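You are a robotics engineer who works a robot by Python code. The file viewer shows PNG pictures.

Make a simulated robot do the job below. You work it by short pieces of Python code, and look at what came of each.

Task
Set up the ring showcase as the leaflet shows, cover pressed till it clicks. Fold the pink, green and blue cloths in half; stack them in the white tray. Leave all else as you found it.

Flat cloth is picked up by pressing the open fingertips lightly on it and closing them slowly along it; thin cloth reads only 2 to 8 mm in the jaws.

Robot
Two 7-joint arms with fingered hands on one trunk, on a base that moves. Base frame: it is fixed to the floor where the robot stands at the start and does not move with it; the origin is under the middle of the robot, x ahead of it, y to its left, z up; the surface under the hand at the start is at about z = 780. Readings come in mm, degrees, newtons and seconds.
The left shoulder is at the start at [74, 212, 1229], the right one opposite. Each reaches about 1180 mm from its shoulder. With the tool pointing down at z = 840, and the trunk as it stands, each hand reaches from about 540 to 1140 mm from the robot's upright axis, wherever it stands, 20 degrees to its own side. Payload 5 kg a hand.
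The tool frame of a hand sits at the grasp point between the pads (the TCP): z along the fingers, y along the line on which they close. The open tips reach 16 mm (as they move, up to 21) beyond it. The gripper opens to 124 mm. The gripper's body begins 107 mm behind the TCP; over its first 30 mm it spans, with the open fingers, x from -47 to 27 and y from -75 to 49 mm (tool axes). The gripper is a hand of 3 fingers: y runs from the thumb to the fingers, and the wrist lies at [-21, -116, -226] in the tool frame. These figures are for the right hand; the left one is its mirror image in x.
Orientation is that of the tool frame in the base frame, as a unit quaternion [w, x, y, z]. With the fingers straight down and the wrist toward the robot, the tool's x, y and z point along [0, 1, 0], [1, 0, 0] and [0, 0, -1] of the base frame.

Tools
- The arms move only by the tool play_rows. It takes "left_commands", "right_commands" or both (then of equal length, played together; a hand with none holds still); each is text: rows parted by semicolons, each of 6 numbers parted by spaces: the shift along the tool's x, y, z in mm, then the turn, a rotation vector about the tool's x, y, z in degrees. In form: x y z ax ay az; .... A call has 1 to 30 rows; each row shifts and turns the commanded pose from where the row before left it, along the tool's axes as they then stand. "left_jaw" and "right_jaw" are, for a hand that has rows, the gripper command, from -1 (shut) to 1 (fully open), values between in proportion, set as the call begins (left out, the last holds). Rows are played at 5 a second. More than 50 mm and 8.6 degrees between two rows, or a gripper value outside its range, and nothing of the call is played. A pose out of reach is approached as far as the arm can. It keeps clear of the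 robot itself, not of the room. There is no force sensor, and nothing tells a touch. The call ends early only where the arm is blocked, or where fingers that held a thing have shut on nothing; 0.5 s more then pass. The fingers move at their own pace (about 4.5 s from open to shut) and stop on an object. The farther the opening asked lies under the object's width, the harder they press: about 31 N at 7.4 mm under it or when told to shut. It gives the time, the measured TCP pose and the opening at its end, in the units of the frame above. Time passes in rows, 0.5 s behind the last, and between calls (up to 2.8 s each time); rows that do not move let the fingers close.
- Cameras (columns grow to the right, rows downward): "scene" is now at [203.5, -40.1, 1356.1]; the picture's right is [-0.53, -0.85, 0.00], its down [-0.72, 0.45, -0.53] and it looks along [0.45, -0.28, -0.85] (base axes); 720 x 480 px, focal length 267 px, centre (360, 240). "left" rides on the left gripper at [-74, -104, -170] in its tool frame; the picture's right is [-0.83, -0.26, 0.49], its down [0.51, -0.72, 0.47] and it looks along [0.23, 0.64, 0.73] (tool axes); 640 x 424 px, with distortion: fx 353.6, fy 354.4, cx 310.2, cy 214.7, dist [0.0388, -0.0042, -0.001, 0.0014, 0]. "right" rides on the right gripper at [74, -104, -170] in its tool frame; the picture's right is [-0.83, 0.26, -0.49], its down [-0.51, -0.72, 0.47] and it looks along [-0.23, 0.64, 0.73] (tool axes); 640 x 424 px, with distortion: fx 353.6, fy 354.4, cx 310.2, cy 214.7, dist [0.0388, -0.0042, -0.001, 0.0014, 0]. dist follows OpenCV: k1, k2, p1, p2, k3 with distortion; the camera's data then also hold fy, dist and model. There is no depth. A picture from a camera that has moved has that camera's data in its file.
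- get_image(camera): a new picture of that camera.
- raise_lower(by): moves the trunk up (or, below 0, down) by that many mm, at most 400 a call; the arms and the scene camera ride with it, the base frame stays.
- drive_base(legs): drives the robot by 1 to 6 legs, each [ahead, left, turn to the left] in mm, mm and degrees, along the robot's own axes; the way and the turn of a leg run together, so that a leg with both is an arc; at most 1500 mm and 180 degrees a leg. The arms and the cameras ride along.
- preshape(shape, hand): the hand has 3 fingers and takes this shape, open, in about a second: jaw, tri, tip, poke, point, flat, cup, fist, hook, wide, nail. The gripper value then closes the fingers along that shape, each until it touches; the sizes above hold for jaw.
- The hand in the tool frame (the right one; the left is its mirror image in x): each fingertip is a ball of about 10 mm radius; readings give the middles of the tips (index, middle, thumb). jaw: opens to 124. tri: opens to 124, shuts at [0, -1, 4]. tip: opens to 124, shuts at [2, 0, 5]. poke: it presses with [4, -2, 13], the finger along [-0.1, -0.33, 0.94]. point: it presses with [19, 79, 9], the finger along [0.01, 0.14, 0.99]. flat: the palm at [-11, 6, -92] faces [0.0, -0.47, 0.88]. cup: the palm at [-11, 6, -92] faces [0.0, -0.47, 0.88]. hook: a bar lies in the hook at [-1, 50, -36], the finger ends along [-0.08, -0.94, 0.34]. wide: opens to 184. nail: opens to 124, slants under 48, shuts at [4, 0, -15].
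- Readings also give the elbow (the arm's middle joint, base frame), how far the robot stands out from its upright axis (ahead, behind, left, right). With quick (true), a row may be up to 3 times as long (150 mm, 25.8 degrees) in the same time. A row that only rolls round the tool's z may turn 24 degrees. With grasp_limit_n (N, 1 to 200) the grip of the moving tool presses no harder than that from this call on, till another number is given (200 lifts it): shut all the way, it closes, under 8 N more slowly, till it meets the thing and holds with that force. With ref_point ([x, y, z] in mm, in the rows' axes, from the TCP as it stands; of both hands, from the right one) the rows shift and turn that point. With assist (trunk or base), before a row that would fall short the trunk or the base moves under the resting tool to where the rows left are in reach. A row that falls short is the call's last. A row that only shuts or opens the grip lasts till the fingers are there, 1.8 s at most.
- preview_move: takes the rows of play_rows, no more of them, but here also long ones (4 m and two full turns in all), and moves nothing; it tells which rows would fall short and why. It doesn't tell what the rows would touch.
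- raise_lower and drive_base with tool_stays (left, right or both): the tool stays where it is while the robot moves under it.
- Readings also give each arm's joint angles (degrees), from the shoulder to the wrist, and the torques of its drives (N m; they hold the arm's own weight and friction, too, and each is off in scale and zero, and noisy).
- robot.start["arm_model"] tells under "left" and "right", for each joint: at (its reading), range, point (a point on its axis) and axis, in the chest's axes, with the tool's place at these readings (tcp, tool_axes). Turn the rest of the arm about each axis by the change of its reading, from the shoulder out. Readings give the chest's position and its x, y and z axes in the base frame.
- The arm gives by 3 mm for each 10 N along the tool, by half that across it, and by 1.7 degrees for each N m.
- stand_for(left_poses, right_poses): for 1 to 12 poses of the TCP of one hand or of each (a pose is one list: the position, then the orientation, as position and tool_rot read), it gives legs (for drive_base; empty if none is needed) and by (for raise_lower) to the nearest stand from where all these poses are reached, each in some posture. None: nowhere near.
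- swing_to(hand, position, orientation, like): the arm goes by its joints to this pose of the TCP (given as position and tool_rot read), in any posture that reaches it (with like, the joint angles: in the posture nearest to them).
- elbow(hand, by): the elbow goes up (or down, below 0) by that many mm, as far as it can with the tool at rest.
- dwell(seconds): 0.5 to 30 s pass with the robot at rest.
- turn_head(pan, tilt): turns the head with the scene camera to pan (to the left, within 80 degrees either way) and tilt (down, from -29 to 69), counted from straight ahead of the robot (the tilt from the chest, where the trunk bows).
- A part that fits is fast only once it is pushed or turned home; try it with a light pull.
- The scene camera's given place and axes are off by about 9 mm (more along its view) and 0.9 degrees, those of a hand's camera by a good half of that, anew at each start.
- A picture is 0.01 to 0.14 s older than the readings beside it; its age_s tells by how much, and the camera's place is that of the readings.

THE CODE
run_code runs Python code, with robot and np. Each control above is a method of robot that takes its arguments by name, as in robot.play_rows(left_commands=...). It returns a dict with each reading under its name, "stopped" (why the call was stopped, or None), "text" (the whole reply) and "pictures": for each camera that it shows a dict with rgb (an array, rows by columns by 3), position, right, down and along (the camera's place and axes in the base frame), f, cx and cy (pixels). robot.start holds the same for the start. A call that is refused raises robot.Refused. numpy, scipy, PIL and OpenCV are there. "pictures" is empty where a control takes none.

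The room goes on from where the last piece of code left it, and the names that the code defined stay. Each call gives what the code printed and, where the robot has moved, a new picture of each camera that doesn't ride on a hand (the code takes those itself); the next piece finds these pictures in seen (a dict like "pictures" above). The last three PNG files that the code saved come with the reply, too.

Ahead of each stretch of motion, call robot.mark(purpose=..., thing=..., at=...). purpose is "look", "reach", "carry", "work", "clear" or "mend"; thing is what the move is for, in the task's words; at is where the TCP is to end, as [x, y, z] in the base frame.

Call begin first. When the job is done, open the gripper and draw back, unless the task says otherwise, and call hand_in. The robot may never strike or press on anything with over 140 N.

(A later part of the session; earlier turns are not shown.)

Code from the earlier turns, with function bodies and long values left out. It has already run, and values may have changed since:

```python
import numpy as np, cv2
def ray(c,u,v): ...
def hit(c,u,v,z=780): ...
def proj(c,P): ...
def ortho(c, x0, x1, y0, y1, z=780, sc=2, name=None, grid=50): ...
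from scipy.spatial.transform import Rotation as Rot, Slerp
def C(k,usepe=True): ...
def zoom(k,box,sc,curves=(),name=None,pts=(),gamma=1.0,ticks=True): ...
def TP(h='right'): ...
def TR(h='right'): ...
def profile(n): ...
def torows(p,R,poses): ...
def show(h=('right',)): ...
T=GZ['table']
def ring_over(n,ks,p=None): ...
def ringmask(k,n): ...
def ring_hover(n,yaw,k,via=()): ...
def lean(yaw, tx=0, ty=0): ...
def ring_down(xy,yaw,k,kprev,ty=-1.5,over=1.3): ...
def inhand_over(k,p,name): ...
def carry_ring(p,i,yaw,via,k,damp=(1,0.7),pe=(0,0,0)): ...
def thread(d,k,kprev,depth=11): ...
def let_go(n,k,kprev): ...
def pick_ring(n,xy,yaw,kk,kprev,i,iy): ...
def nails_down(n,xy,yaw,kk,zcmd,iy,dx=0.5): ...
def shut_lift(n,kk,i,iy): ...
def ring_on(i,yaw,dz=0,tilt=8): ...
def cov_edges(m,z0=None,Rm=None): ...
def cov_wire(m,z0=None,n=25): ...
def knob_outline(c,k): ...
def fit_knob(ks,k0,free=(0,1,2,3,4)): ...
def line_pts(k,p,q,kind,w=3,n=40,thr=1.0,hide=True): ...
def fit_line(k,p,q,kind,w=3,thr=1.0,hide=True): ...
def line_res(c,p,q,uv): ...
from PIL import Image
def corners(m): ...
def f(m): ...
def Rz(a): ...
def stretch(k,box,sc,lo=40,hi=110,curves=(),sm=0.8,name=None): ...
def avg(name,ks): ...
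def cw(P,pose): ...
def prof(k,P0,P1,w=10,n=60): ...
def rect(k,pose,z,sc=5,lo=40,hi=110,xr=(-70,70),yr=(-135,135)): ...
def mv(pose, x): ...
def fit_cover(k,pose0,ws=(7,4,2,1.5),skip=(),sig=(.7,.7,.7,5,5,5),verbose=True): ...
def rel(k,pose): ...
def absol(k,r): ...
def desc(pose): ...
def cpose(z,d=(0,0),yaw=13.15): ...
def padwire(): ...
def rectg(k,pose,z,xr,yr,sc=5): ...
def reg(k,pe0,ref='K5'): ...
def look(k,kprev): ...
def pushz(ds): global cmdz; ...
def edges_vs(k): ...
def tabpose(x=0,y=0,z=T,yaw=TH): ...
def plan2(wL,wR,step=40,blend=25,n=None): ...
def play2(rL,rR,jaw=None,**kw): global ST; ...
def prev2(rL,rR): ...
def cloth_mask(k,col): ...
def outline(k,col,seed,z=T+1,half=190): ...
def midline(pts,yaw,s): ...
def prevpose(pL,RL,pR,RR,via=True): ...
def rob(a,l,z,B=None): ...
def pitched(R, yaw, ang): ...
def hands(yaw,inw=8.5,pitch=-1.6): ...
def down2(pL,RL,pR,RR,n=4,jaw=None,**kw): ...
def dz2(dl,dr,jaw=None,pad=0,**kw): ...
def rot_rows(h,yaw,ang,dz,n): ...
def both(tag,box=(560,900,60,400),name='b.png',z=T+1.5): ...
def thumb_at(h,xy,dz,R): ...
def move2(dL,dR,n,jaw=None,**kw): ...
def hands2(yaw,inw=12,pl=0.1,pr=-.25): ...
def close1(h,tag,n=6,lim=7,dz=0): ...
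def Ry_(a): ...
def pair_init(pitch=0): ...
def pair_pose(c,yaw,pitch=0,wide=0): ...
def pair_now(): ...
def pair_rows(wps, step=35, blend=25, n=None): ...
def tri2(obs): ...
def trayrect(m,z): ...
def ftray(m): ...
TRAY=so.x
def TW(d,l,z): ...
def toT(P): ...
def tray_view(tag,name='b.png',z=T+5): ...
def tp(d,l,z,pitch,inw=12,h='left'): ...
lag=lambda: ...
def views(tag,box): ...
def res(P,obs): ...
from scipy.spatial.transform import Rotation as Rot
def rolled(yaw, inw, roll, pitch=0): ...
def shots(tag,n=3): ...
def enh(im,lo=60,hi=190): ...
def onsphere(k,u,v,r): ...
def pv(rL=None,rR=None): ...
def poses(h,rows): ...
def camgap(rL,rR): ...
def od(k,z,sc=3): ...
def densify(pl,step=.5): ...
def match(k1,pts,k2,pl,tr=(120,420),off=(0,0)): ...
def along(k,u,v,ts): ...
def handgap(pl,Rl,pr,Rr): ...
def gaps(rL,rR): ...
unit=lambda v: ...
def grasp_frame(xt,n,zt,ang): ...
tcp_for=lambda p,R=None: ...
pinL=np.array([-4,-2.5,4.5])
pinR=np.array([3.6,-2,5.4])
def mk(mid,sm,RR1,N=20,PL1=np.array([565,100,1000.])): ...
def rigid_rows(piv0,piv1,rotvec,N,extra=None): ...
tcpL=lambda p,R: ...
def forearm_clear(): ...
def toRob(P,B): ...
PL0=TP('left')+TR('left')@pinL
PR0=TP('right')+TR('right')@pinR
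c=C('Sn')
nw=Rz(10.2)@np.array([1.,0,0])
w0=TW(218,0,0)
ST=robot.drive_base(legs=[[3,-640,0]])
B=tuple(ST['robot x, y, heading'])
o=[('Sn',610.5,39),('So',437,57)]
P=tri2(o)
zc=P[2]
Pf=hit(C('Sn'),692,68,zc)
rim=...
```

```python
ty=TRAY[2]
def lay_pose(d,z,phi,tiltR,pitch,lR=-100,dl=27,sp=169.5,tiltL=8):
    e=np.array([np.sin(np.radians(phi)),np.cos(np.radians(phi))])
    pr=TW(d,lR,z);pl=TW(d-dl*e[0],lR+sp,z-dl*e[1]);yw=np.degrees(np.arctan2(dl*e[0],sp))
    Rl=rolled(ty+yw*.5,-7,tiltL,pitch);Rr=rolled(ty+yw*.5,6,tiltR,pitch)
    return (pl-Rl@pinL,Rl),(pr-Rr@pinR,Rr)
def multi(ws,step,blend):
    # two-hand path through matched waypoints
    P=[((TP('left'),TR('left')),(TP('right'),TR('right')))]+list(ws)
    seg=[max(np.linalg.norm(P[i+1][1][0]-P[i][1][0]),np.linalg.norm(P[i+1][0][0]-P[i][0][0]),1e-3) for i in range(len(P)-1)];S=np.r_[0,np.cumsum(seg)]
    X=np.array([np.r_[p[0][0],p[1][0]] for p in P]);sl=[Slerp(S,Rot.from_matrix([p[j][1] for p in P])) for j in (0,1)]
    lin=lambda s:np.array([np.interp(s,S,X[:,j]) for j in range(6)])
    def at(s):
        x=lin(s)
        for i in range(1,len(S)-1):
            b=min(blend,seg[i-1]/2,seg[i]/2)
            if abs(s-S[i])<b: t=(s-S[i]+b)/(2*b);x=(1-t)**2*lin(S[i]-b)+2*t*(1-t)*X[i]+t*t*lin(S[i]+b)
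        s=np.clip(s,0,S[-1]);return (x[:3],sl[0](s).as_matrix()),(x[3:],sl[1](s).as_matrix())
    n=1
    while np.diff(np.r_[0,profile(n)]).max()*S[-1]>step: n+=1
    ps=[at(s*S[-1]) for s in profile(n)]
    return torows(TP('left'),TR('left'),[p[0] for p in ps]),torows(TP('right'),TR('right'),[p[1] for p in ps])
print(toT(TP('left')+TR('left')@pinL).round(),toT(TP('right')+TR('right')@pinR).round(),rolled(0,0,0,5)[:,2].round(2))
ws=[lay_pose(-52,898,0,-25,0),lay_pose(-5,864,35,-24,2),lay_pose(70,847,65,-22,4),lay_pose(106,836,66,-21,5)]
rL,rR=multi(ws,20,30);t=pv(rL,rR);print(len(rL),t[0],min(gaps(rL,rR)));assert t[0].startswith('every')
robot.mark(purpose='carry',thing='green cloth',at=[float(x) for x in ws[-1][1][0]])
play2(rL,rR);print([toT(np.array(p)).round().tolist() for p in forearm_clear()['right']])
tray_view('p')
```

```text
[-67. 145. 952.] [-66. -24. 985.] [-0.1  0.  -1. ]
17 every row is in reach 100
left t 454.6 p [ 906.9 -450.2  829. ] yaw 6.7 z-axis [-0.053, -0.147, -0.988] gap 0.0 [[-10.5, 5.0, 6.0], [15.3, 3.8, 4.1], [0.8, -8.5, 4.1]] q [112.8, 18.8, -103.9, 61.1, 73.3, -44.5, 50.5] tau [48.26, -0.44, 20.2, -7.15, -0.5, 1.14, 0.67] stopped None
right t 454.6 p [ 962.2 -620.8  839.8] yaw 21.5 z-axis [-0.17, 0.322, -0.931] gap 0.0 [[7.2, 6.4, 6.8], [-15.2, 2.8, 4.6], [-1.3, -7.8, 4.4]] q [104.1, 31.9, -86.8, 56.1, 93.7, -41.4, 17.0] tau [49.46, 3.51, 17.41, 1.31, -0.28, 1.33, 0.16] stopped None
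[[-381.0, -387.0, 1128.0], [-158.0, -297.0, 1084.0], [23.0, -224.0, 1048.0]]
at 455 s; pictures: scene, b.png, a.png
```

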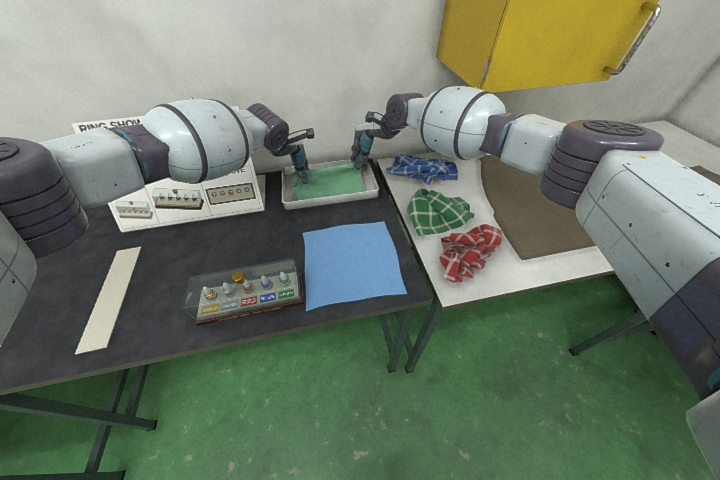

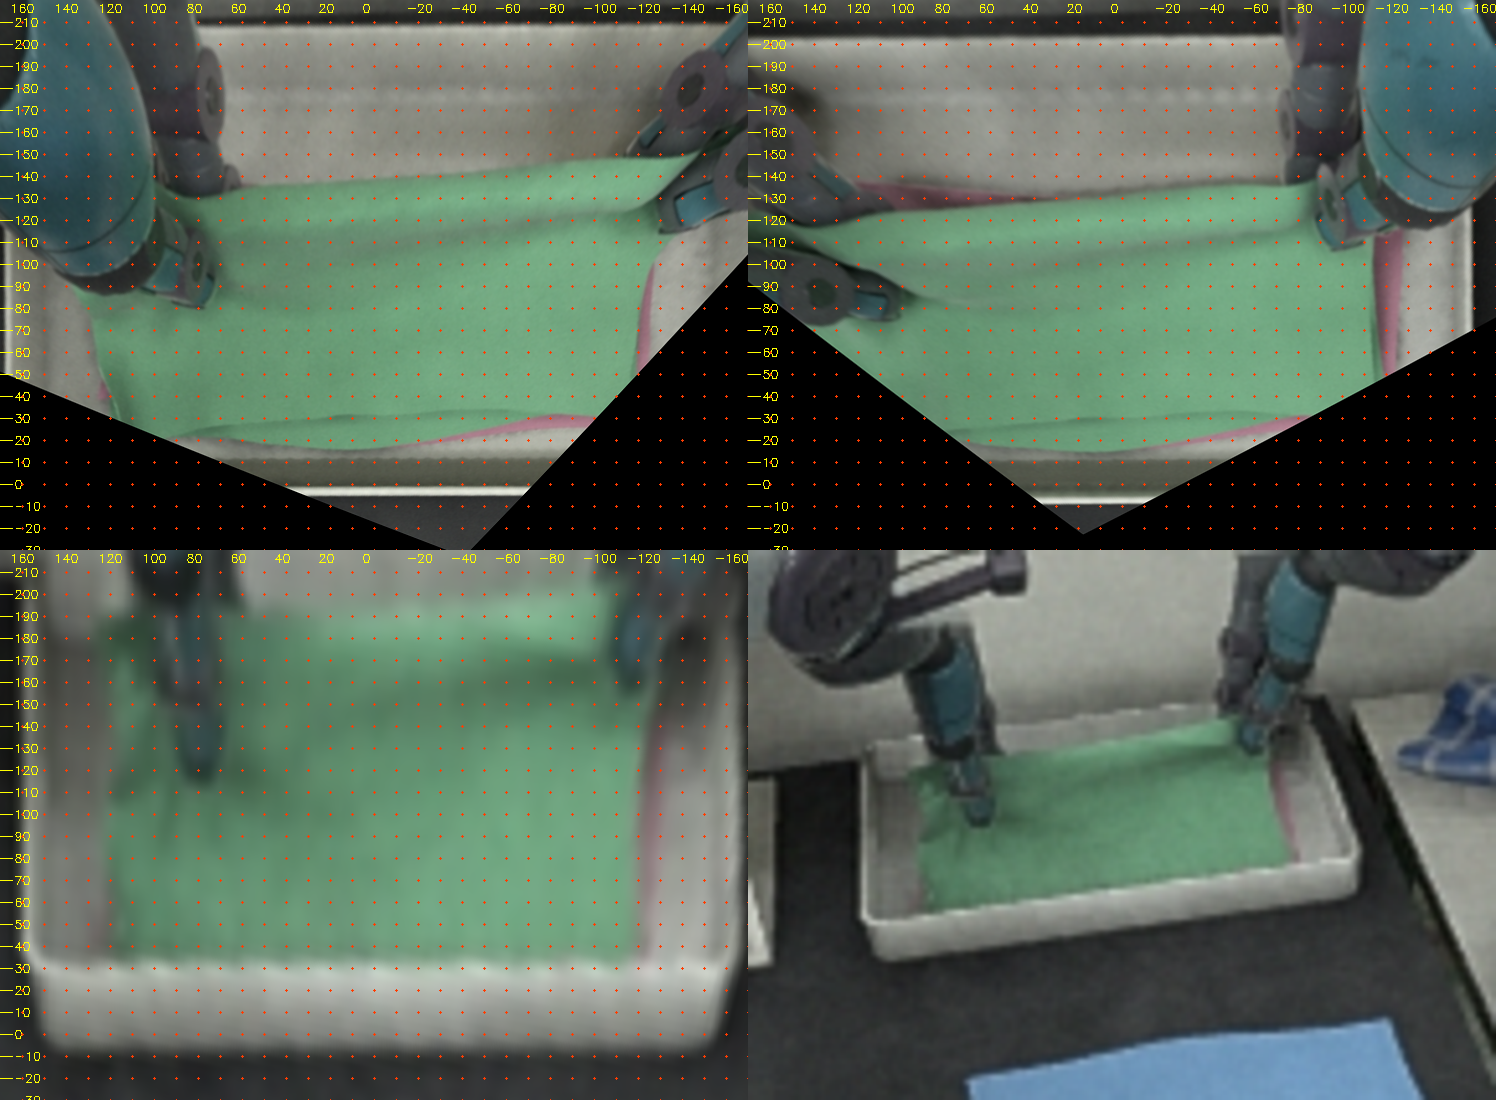

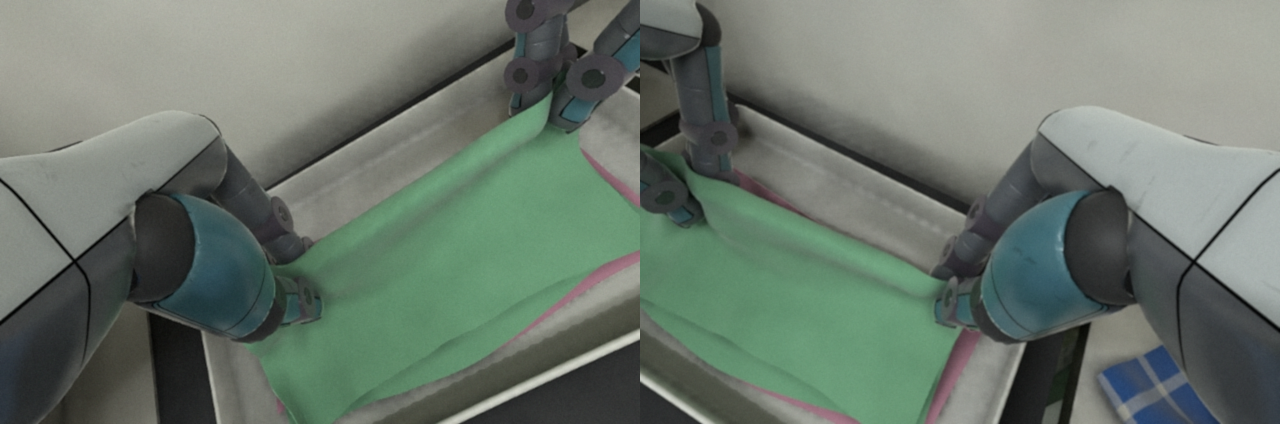

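```python
w=lay_pose(121,810,80,-21,6,dl=29)
rL,rR=multi([w],12,10);t=pv(rL,rR);assert t[0].startswith('every')
robot.mark(purpose='carry',thing='green cloth',at=[float(x) for x in w[1][0]])
play2(rL,rR);print('lag',TP('left')[2]-w[0][0][2],TP('right')[2]-w[1][0][2])
robot.mark(purpose='clear',thing='green cloth',at=[float(x) for x in w[1][0]+[0,0,30]])
fwd=Rz(ty)@np.array([1.,0,0])
# the hands advance as they open, so that the thumbs stay where they are
pr=np.diff(np.r_[0,profile(6)])
play2([np.r_[TR('left').T@(fwd*20+[0,0,3])*s,0,0,0] for s in pr],[np.r_[TR('right').T@(fwd*5+[0,0,3])*s,0,0,0] for s in pr],(36,24),grasp_limit_n=200)
tray_view('q')
```

```text
left t 456.5 p [ 918.6 -448.   808.1] yaw 7.0 z-axis [-0.065, -0.15, -0.987] gap 0.0 [[-10.5, 5.0, 6.0], [15.3, 3.8, 4.1], [0.8, -8.5, 4.1]] q [110.7, 16.5, -102.9, 55.7, 75.1, -44.0, 46.9] tau [49.87, 1.36, 19.98, -7.87, -0.67, 1.16, 0.44] stopped None
right t 456.5 p [ 979.3 -617.9  813.8] yaw 22.8 z-axis [-0.189, 0.3, -0.935] gap 0.0 [[7.2, 6.4, 6.8], [-15.2, 2.8, 4.6], [-1.3, -7.8, 4.4]] q [102.9, 27.3, -85.8, 46.9, 98.1, -42.8, 8.4] tau [49.94, 4.29, 14.61, 0.86, -0.33, 1.26, 0.14] stopped None
lag -0.5348247943760498 0.16885816404101206
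left t 458.1 p [ 937.7 -444.6  812. ] yaw 7.0 z-axis [-0.065, -0.15, -0.987] gap 37.0 [[-8.3, 28.5, 5.8], [16.4, 27.1, 5.1], [-0.2, -29.3, 2.6]] q [109.9, 14.0, -101.1, 49.7, 77.6, -44.3, 41.8] tau [51.69, -1.92, 18.55, -6.68, -0.24, 1.63, 0.72] stopped None
right t 458.1 p [ 983.9 -618.6  816.8] yaw 22.8 z-axis [-0.188, 0.299, -0.936] gap 24.4 [[8.6, 21.6, 5.2], [-15.1, 21.8, 5.4], [-0.1, -22.8, 5.0]] q [103.0, 26.6, -85.3, 45.3, 98.4, -43.3, 7.4] tau [50.58, 1.64, 14.77, 2.17, 0.29, 1.29, 0.28] stopped None
at 458 s; pictures: scene, b.png, a.png
```

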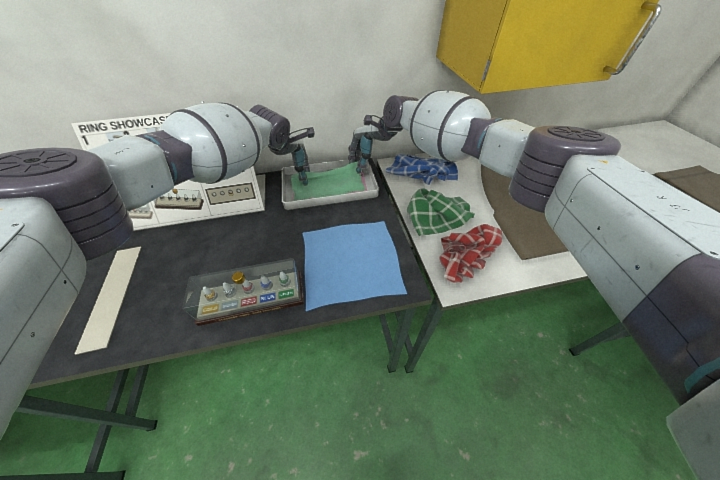

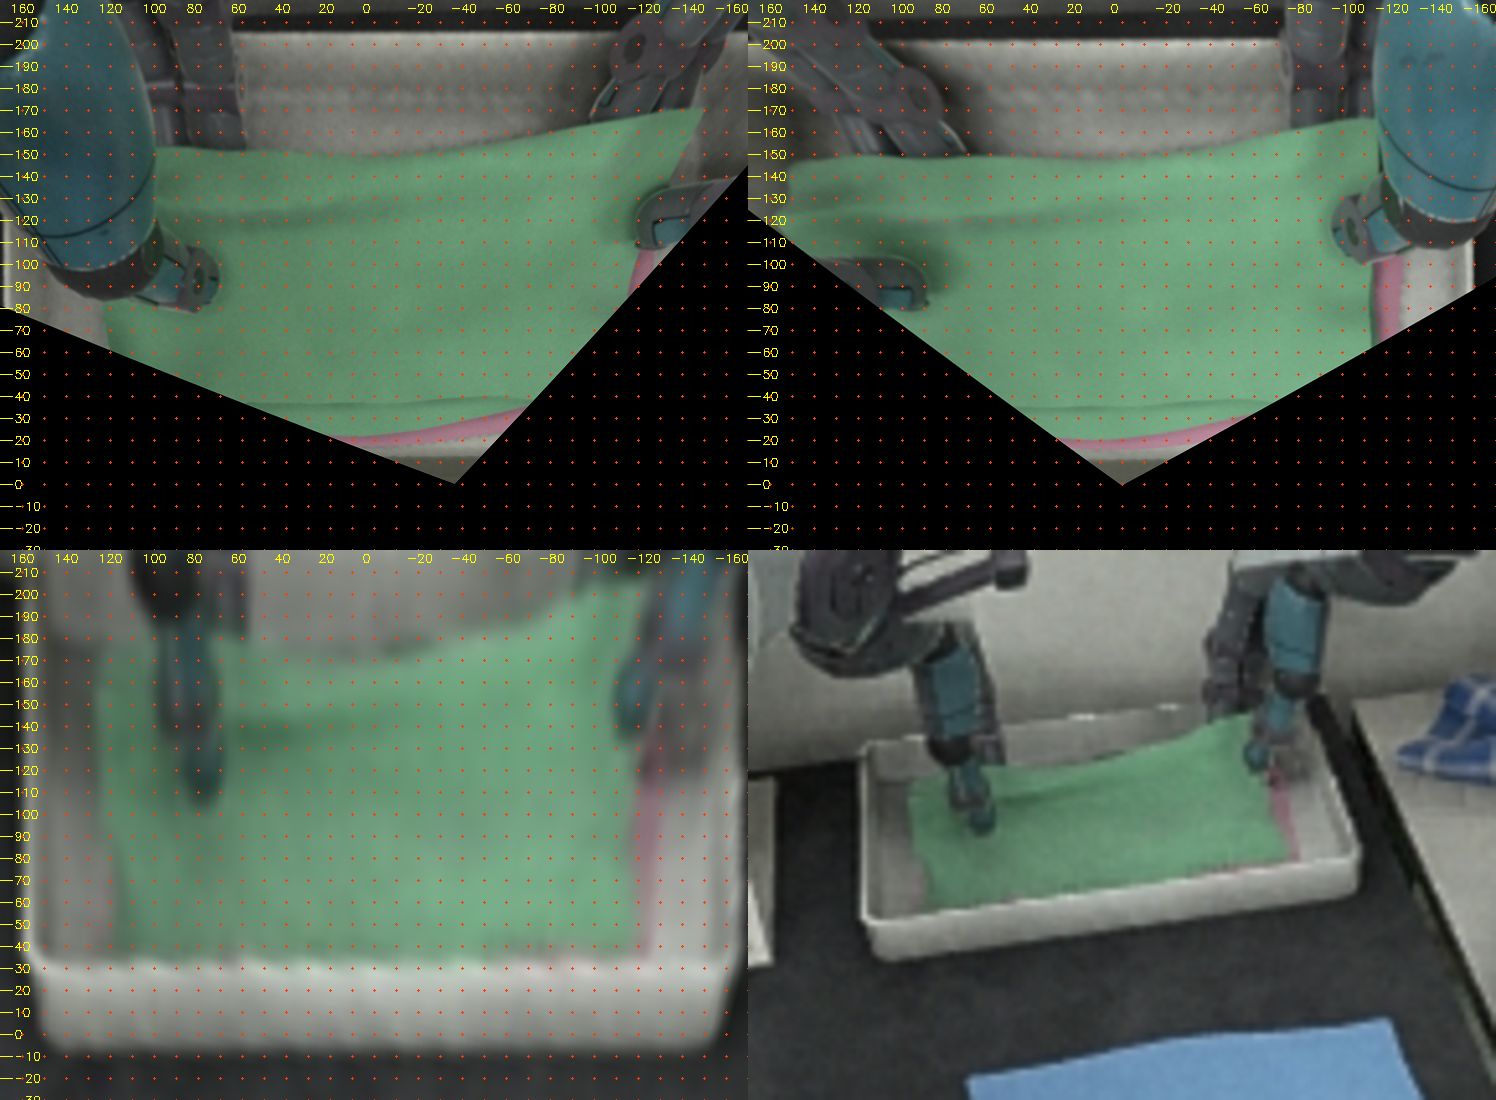

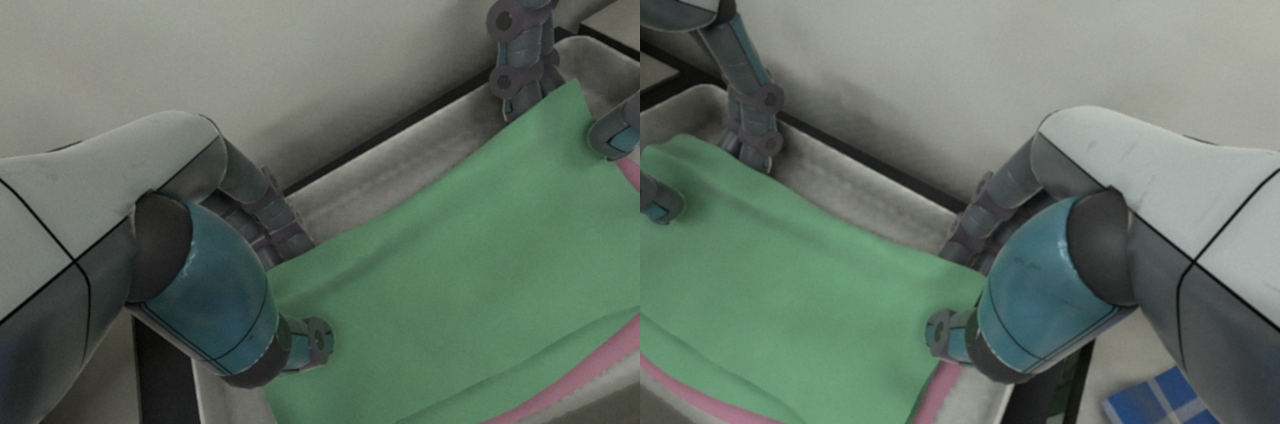

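```python
lft=Rz(ty)@np.array([0,1.,0])
dL=[fwd*3,fwd*4+[0,0,2],fwd*2+[0,0,6],[0,0,10],[0,0,14],-fwd*4+[0,0,16],-fwd*10+[0,0,12],-fwd*8+[0,0,5]]
dR=[np.zeros(3),-lft*1+[0,0,2],-lft*3+[0,0,6],-lft*4+[0,0,10],-lft*3+[0,0,14],-fwd*6+[0,0,16],-fwd*14+[0,0,12],-fwd*12+[0,0,5]]
play2([np.r_[TR('left').T@np.array(d,float),0,0,0] for d in dL],[np.r_[TR('right').T@np.array(d,float),0,0,0] for d in dR],(50,38))
tray_view('r',z=T+9)
```

```text
left t 460.1 p [ 925.  -446.9  876.8] yaw 7.0 z-axis [-0.063, -0.147, -0.987] gap 49.3 [[-7.7, 34.0, 5.2], [16.9, 35.5, 5.3], [-0.1, -34.9, 3.7]] q [115.1, 17.5, -101.6, 57.8, 77.4, -48.2, 45.9] tau [49.08, -2.42, 21.09, -6.3, -0.17, 1.47, 0.41] stopped None
right t 460.1 p [ 953.8 -634.7  881.9] yaw 22.7 z-axis [-0.185, 0.3, -0.936] gap 37.2 [[8.3, 27.4, 5.8], [-14.9, 29.3, 4.8], [0.2, -29.7, 4.0]] q [107.9, 34.6, -88.4, 60.3, 94.6, -44.7, 18.1] tau [48.21, 0.74, 19.41, 1.47, 0.17, 1.3, 0.28] stopped None
at 460 s; pictures: scene, b.png, a.png
```

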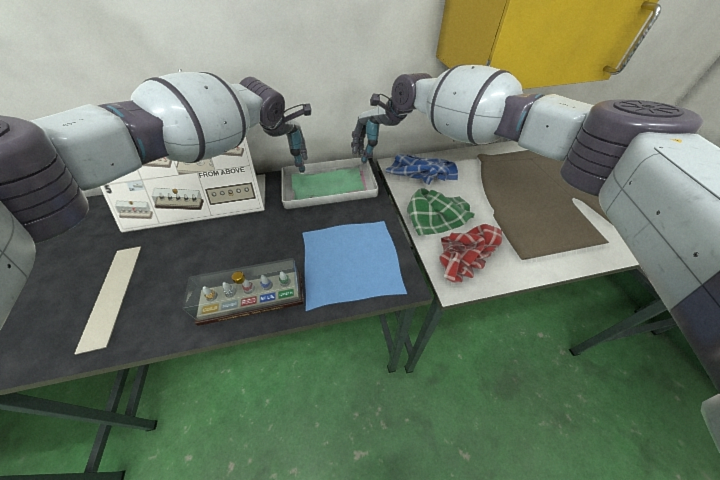

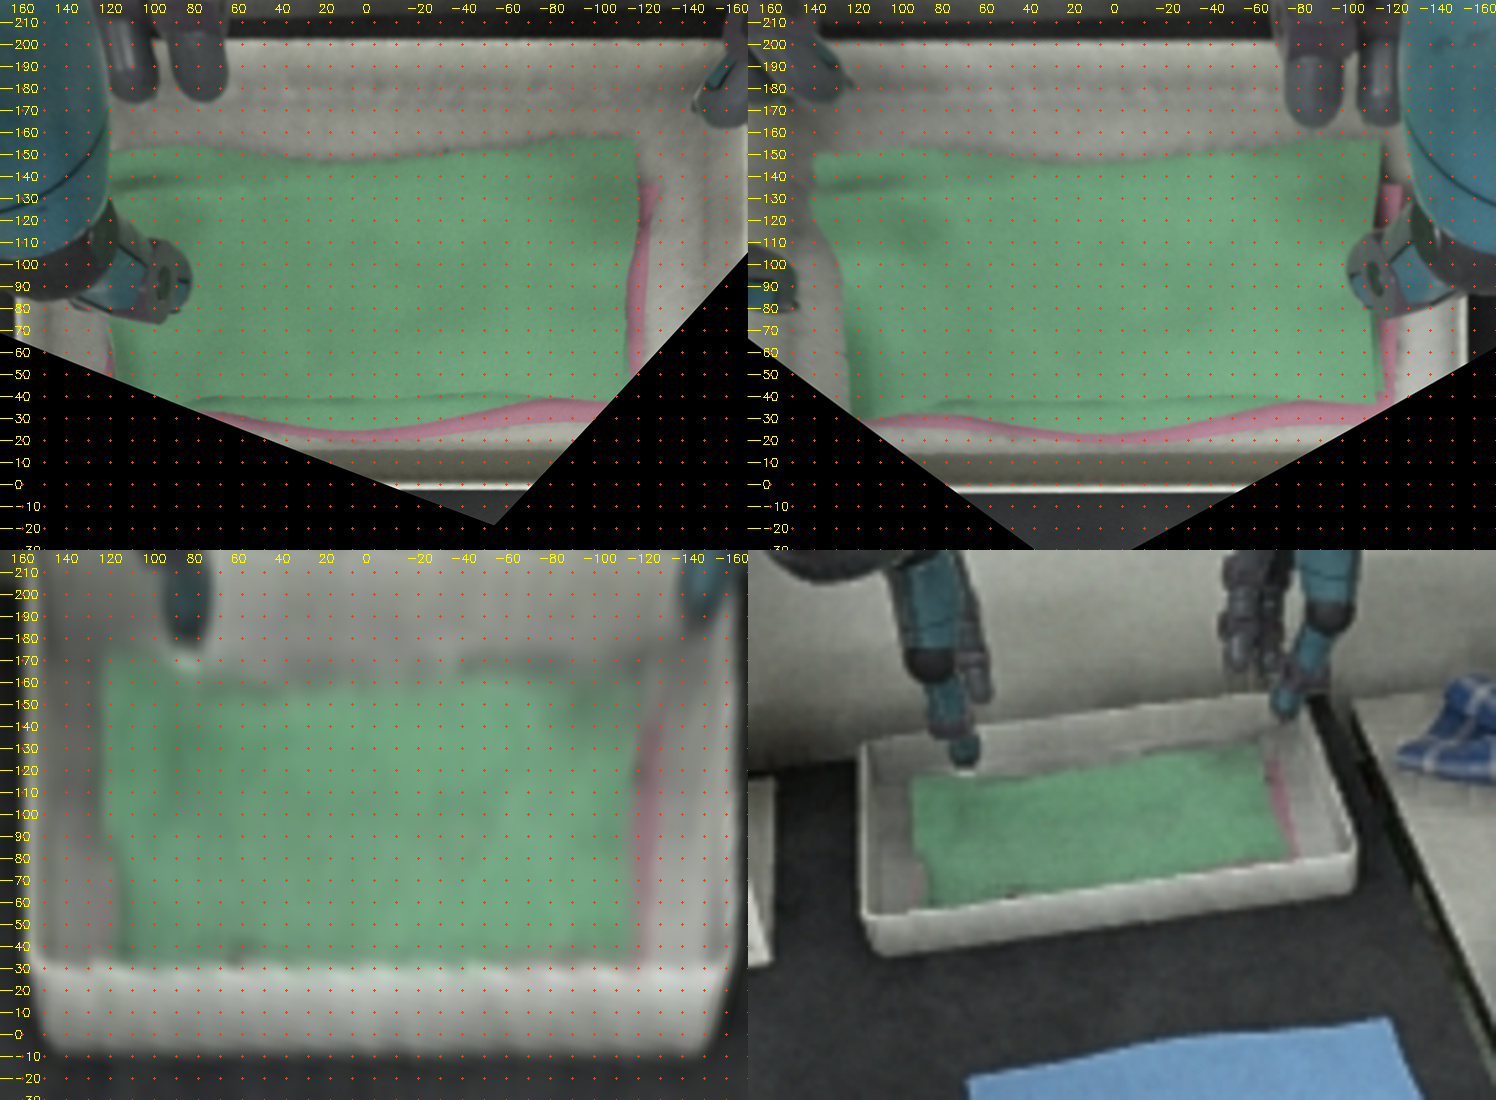

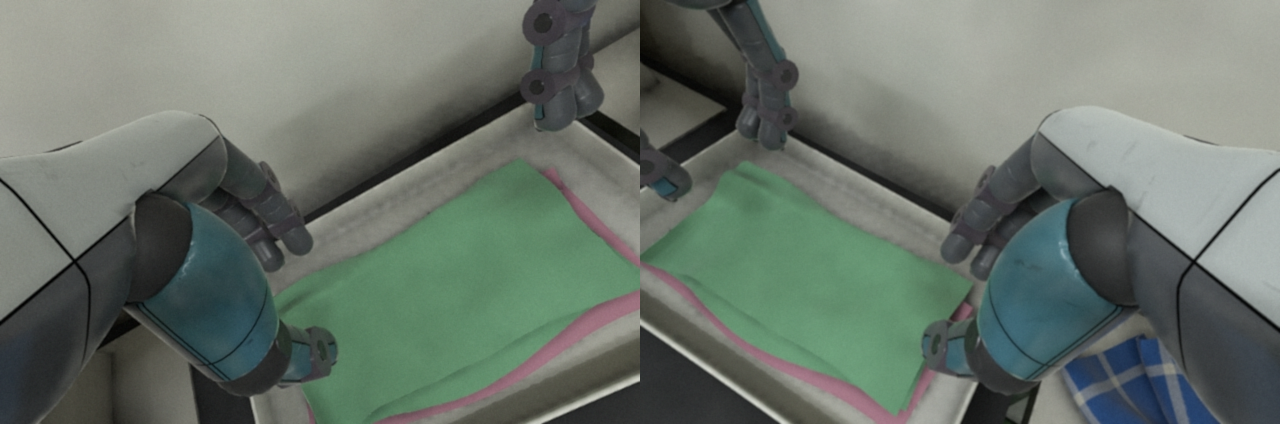

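```python
shots('s',6)
pts=outline('Ss','blue',(604,-598));print(len(pts)**.5,pts.mean(0))
rc=cv2.minAreaRect(pts.astype(np.float32));print(rc)
for n_,uv in {'BL':(302.3,232.2),'BR':(384,221),'FR':(406.3,293.5),'FL':(306.3,310.3)}.items(): print(n_,hit(C('Ss'),*uv,T+1).round(1))
Image.fromarray(ortho(C('Ss'),420,790,-780,-380,z=T+1,sc=2.6)).save('a.png')
```

```text
249.89197666191686 [ 611.8 -602.6]
((611.5667724609375, -603.7098388671875), (260.99407958984375, 255.31765747070312), 8.910282135009766)
BL [ 710.7 -459.3  779.9]
BR [ 750.3 -703.7  779.9]
FR [ 502.9 -741.3  779.9]
FL [ 463.3 -500.1  779.9]
at 460 s; pictures: a.png
```

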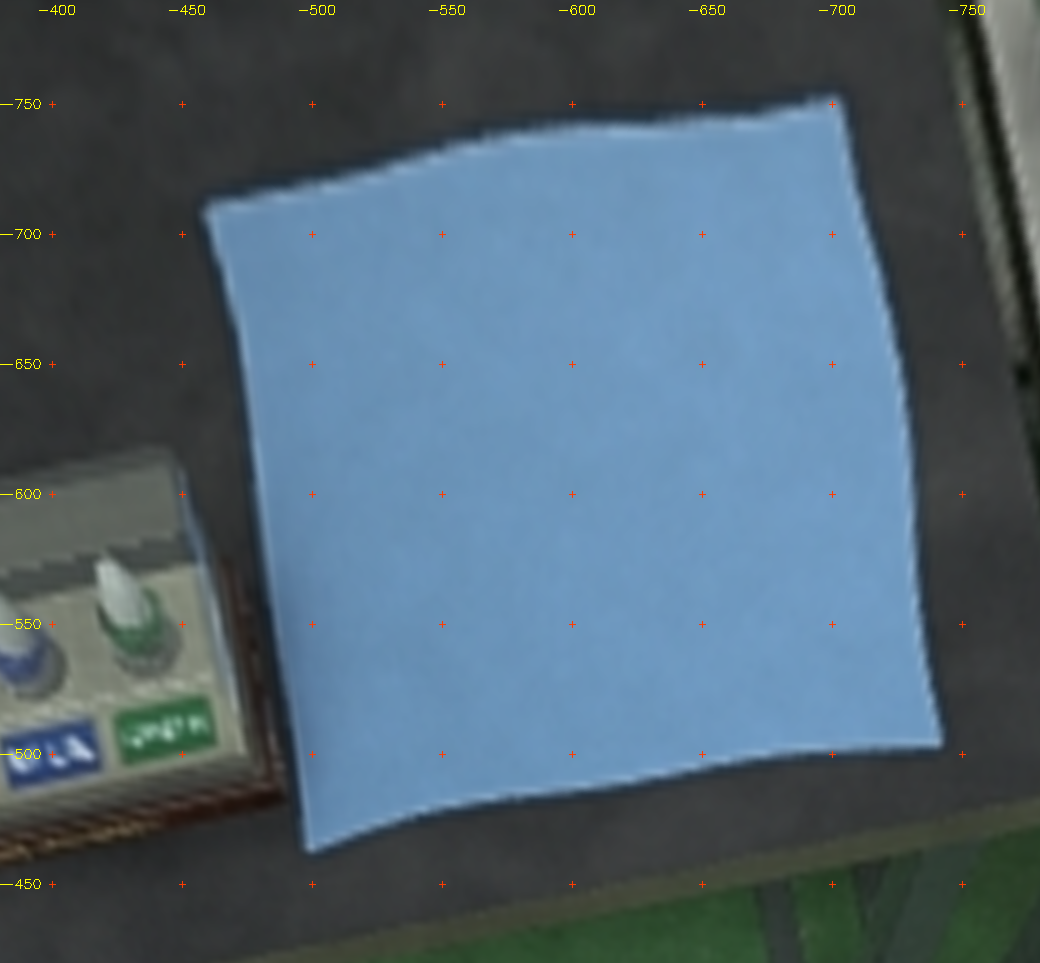

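```python
yb=9.2;RLb,RRb=hands2(yb,11.5,0.0,-.25)
cb=np.array([608.3,-601.5]);lb=(Rz(yb)@[0,1,0])[:2]
gL=np.r_[cb+lb*90,0];gR=np.r_[cb-lb*92,0];print(gL,gR)
robot.mark(purpose='reach',thing='blue cloth',at=[float(gR[0]),float(gR[1]),794.])
rL,rR=plan2([(TW(25,95,905),RLb)],[(TW(28,-100,905),RRb)],step=35)
t=pv(rL,rR);print(len(rL),t[0],min(gaps(rL,rR)));assert t[0].startswith('every')
play2(rL,rR,54)
tray_view('t',z=T+9)
```

```text
[ 593.9 -512.7    0. ] [ 623.  -692.3    0. ]
5 every row is in reach 44
left t 461.7 p [ 845.3 -440.   904.1] yaw -2.1 z-axis [-0.001, 0.001, -1.0] gap 53.8 [[-7.6, 36.1, 5.1], [16.6, 36.8, 4.4], [0.6, -38.3, 3.1]] q [121.4, 27.2, -107.5, 81.0, 65.6, -48.3, 53.2] tau [46.7, -1.27, 22.93, -7.57, -0.27, 1.35, 0.5] stopped None
right t 461.7 p [ 883.2 -631.4  904.4] yaw 21.0 z-axis [-0.001, 0.003, -1.0] gap 51.5 [[8.3, 36.9, 4.2], [-15.1, 37.1, 5.2], [-0.2, -37.8, 4.1]] q [117.4, 39.2, -100.9, 84.9, 62.9, -50.9, 49.2] tau [45.66, -1.04, 22.81, -0.17, -0.76, 0.9, 0.34] stopped None
at 462 s; pictures: scene, b.png, a.png
```

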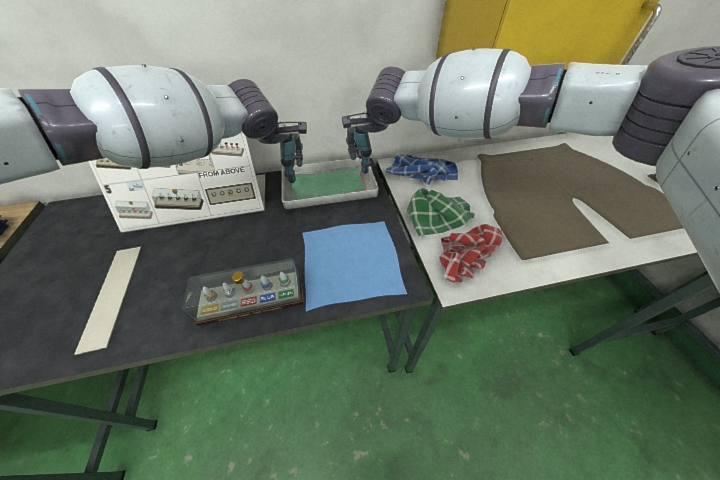

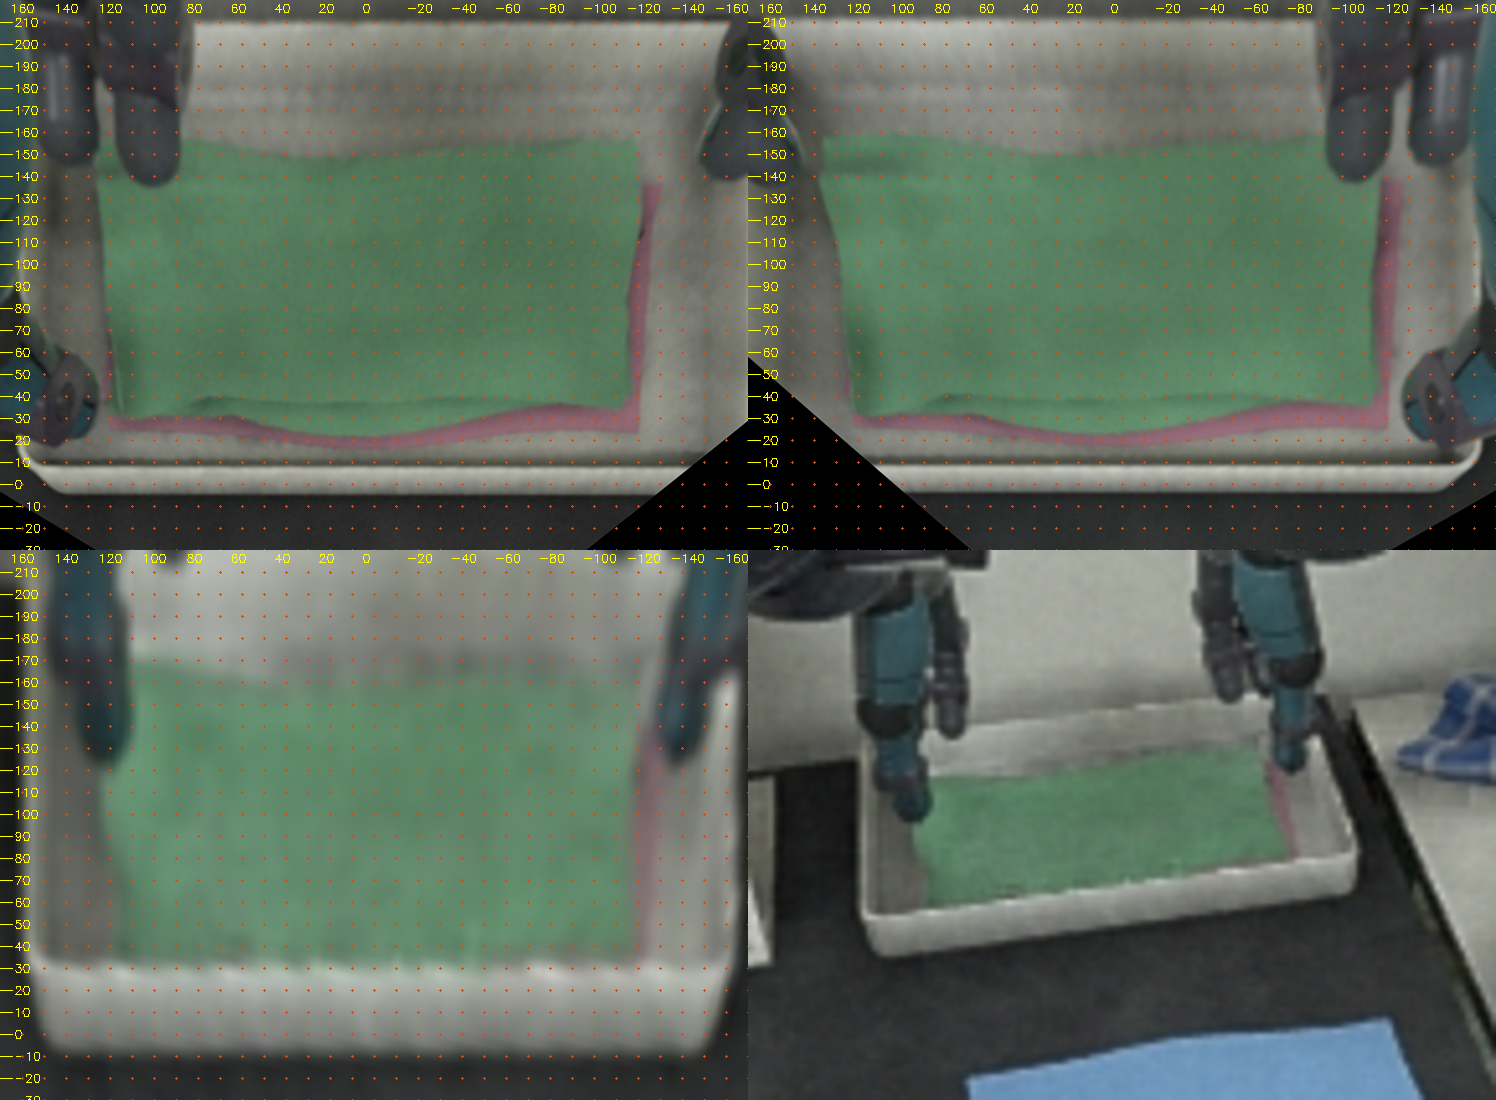

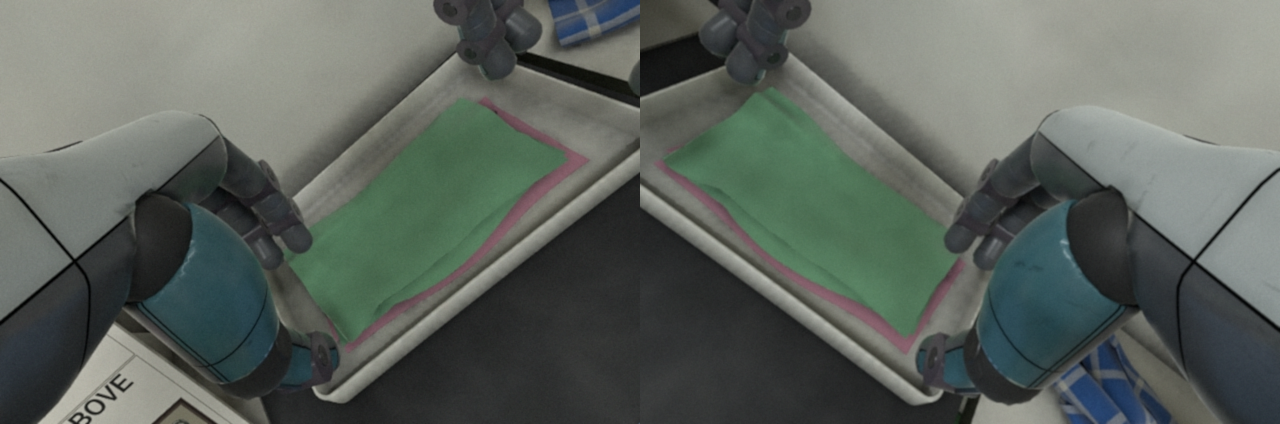

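```python
rL,rR=plan2([(np.r_[gL[:2]+[25,0],895],RLb),(np.r_[gL[:2],835],RLb)],[(np.r_[gR[:2]+[25,0],895],RRb),(np.r_[gR[:2],835],RRb)],step=40,blend=35)
t=pv(rL,rR);print(len(rL),t[0],min(gaps(rL,rR)));assert t[0].startswith('every')
play2(rL,rR);print(forearm_clear())
BB=(440,780,-770,-430)
views('u',BB)
```

```text
10 every row is in reach 31
left t 464.1 p [ 592.7 -512.7  836.7] yaw -2.3 z-axis [-0.0, -0.003, -1.0] gap 53.8 [[-7.6, 36.1, 5.1], [16.6, 36.8, 4.4], [0.6, -38.3, 3.1]] q [117.4, 37.7, -111.6, 121.1, 38.5, -64.0, 86.6] tau [34.91, -0.74, 23.28, -3.0, -1.06, 0.97, 0.56] stopped None
right t 464.1 p [ 622.8 -691.4  835.1] yaw 20.5 z-axis [0.007, -0.0, -1.0] gap 51.5 [[9.4, 37.1, 5.4], [-15.1, 37.1, 5.2], [-0.2, -37.8, 4.1]] q [110.7, 57.2, -104.9, 126.1, 36.1, -62.5, 77.2] tau [32.0, 1.31, 19.05, 2.96, -1.15, 0.49, 0.29] stopped None
{'left': [[325.0, -97.0, 1209.0], [409.0, -311.0, 1129.0], [478.0, -486.0, 1063.0]], 'right': [[439.0, -1171.0, 1180.0], [483.0, -940.0, 1114.0], [520.0, -752.0, 1060.0]]}
at 464 s; pictures: scene, b.png, a.png
```

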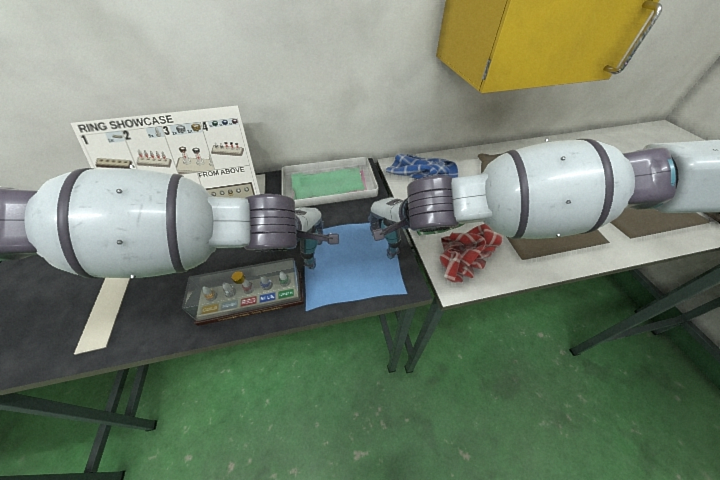

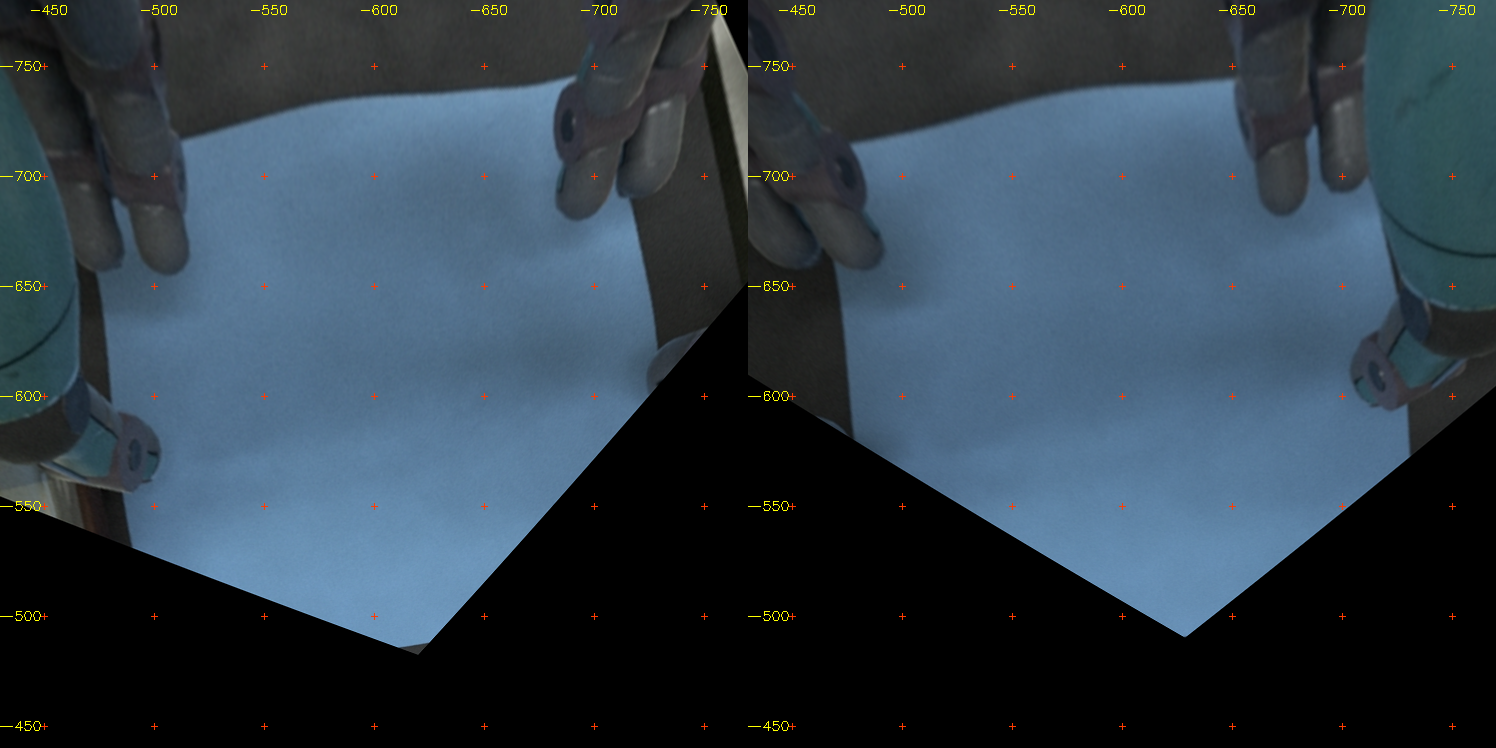

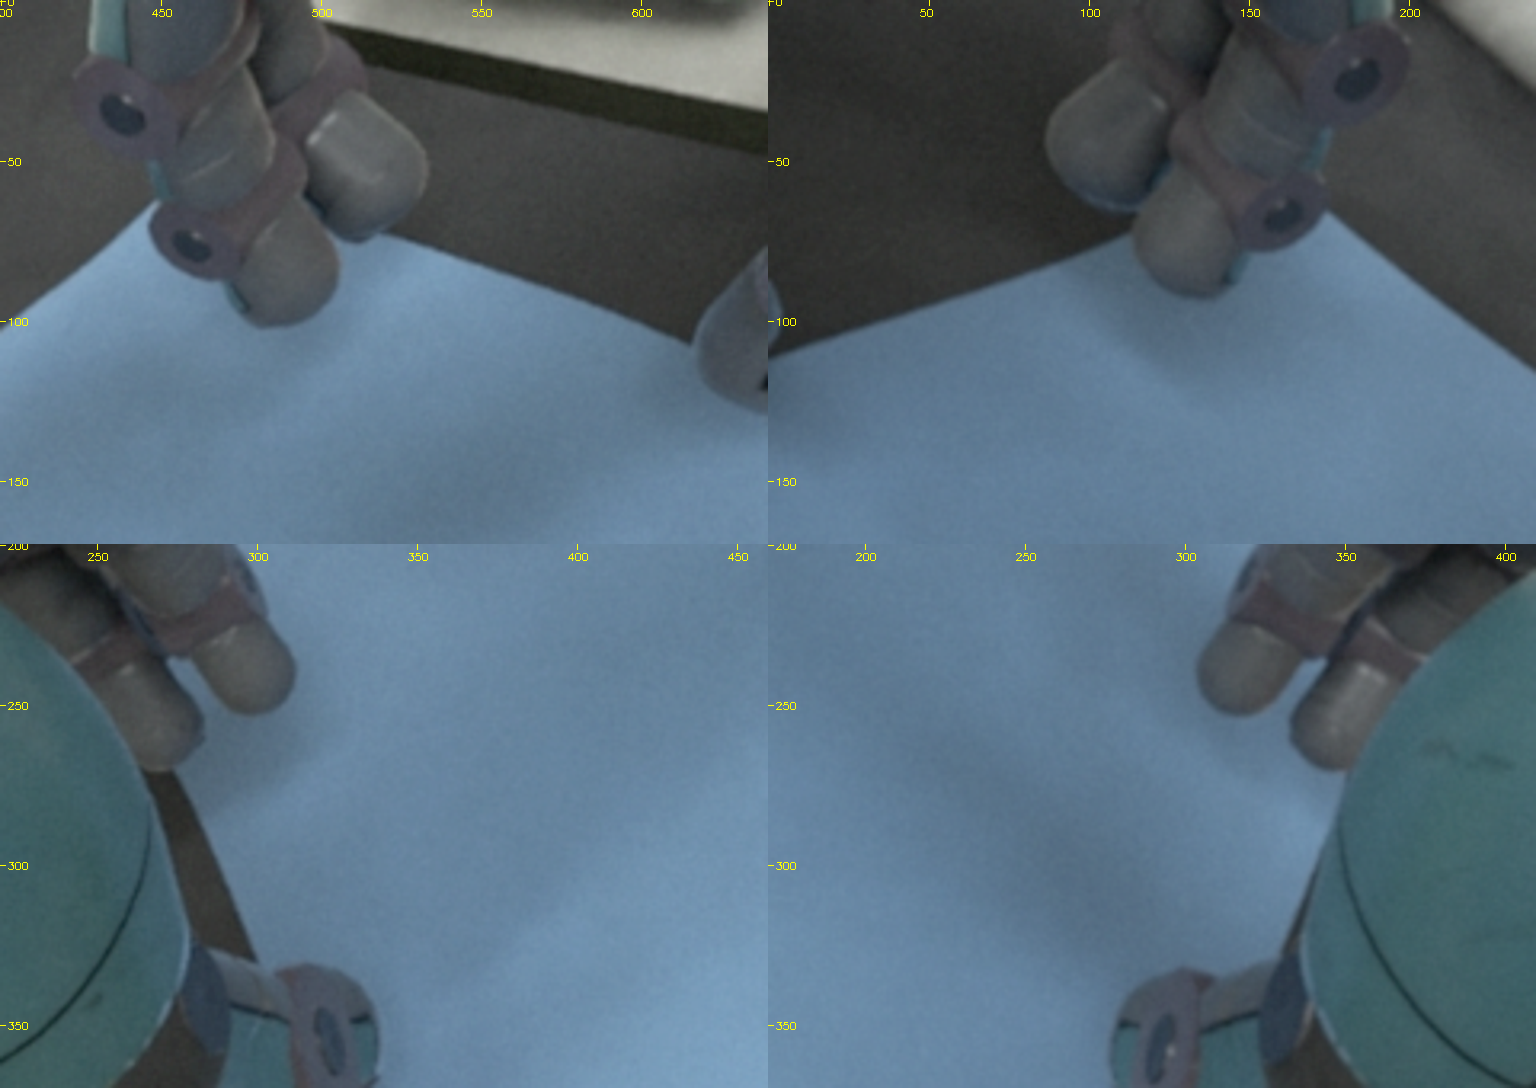

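```python
RLb,RRb=hands2(yb,11.5,-.1,-.25)
pL=np.array([590.8,-513.5,797.0]);pR=np.array([623.0,-692.5,795.3])
down2(pL,RLb,pR,RRb,n=5)
play2([np.zeros(6)],[np.zeros(6)]);print(lag())
```

```text
left t 465.6 p [ 591.3 -514.   797.3] yaw -2.3 z-axis [-0.001, -0.001, -1.0] gap 53.8 [[-7.6, 36.1, 5.1], [16.6, 36.8, 4.4], [0.6, -38.3, 3.1]] q [114.2, 36.8, -113.0, 119.2, 34.4, -62.8, 88.1] tau [34.86, 0.87, 22.07, -2.68, -1.04, 0.87, 0.63] stopped None
right t 465.6 p [ 623.  -692.5  795.7] yaw 20.5 z-axis [0.006, 0.001, -1.0] gap 51.5 [[9.4, 37.1, 5.4], [-15.1, 37.1, 5.2], [-0.2, -37.8, 4.1]] q [107.7, 56.2, -106.6, 123.9, 31.7, -60.3, 79.2] tau [31.2, 2.5, 18.88, 3.45, -1.29, 0.45, 0.29] stopped None
lag {'left': np.float64(0.3), 'right': np.float64(0.4)}
left t 465.9 p [ 591.2 -514.1  797.4] yaw -2.3 z-axis [-0.001, -0.001, -1.0] gap 53.8 [[-7.6, 36.1, 5.1], [16.6, 36.8, 4.4], [0.6, -38.3, 3.1]] q [114.2, 36.8, -113.0, 119.2, 34.4, -62.8, 88.2] tau [33.88, -0.1, 21.18, -2.05, -1.02, 0.73, 0.61] stopped None
right t 465.9 p [ 623.1 -692.8  795.6] yaw 20.5 z-axis [0.006, 0.001, -1.0] gap 51.5 [[9.4, 37.1, 5.4], [-15.1, 37.1, 5.2], [-0.2, -37.8, 4.1]] q [107.7, 56.3, -106.6, 123.9, 31.7, -60.3, 79.1] tau [31.38, 2.25, 18.71, 3.54, -1.22, 0.37, 0.35] stopped None
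{'left': 0.4, 'right': 0.3}
at 466 s; pictures: scene
```

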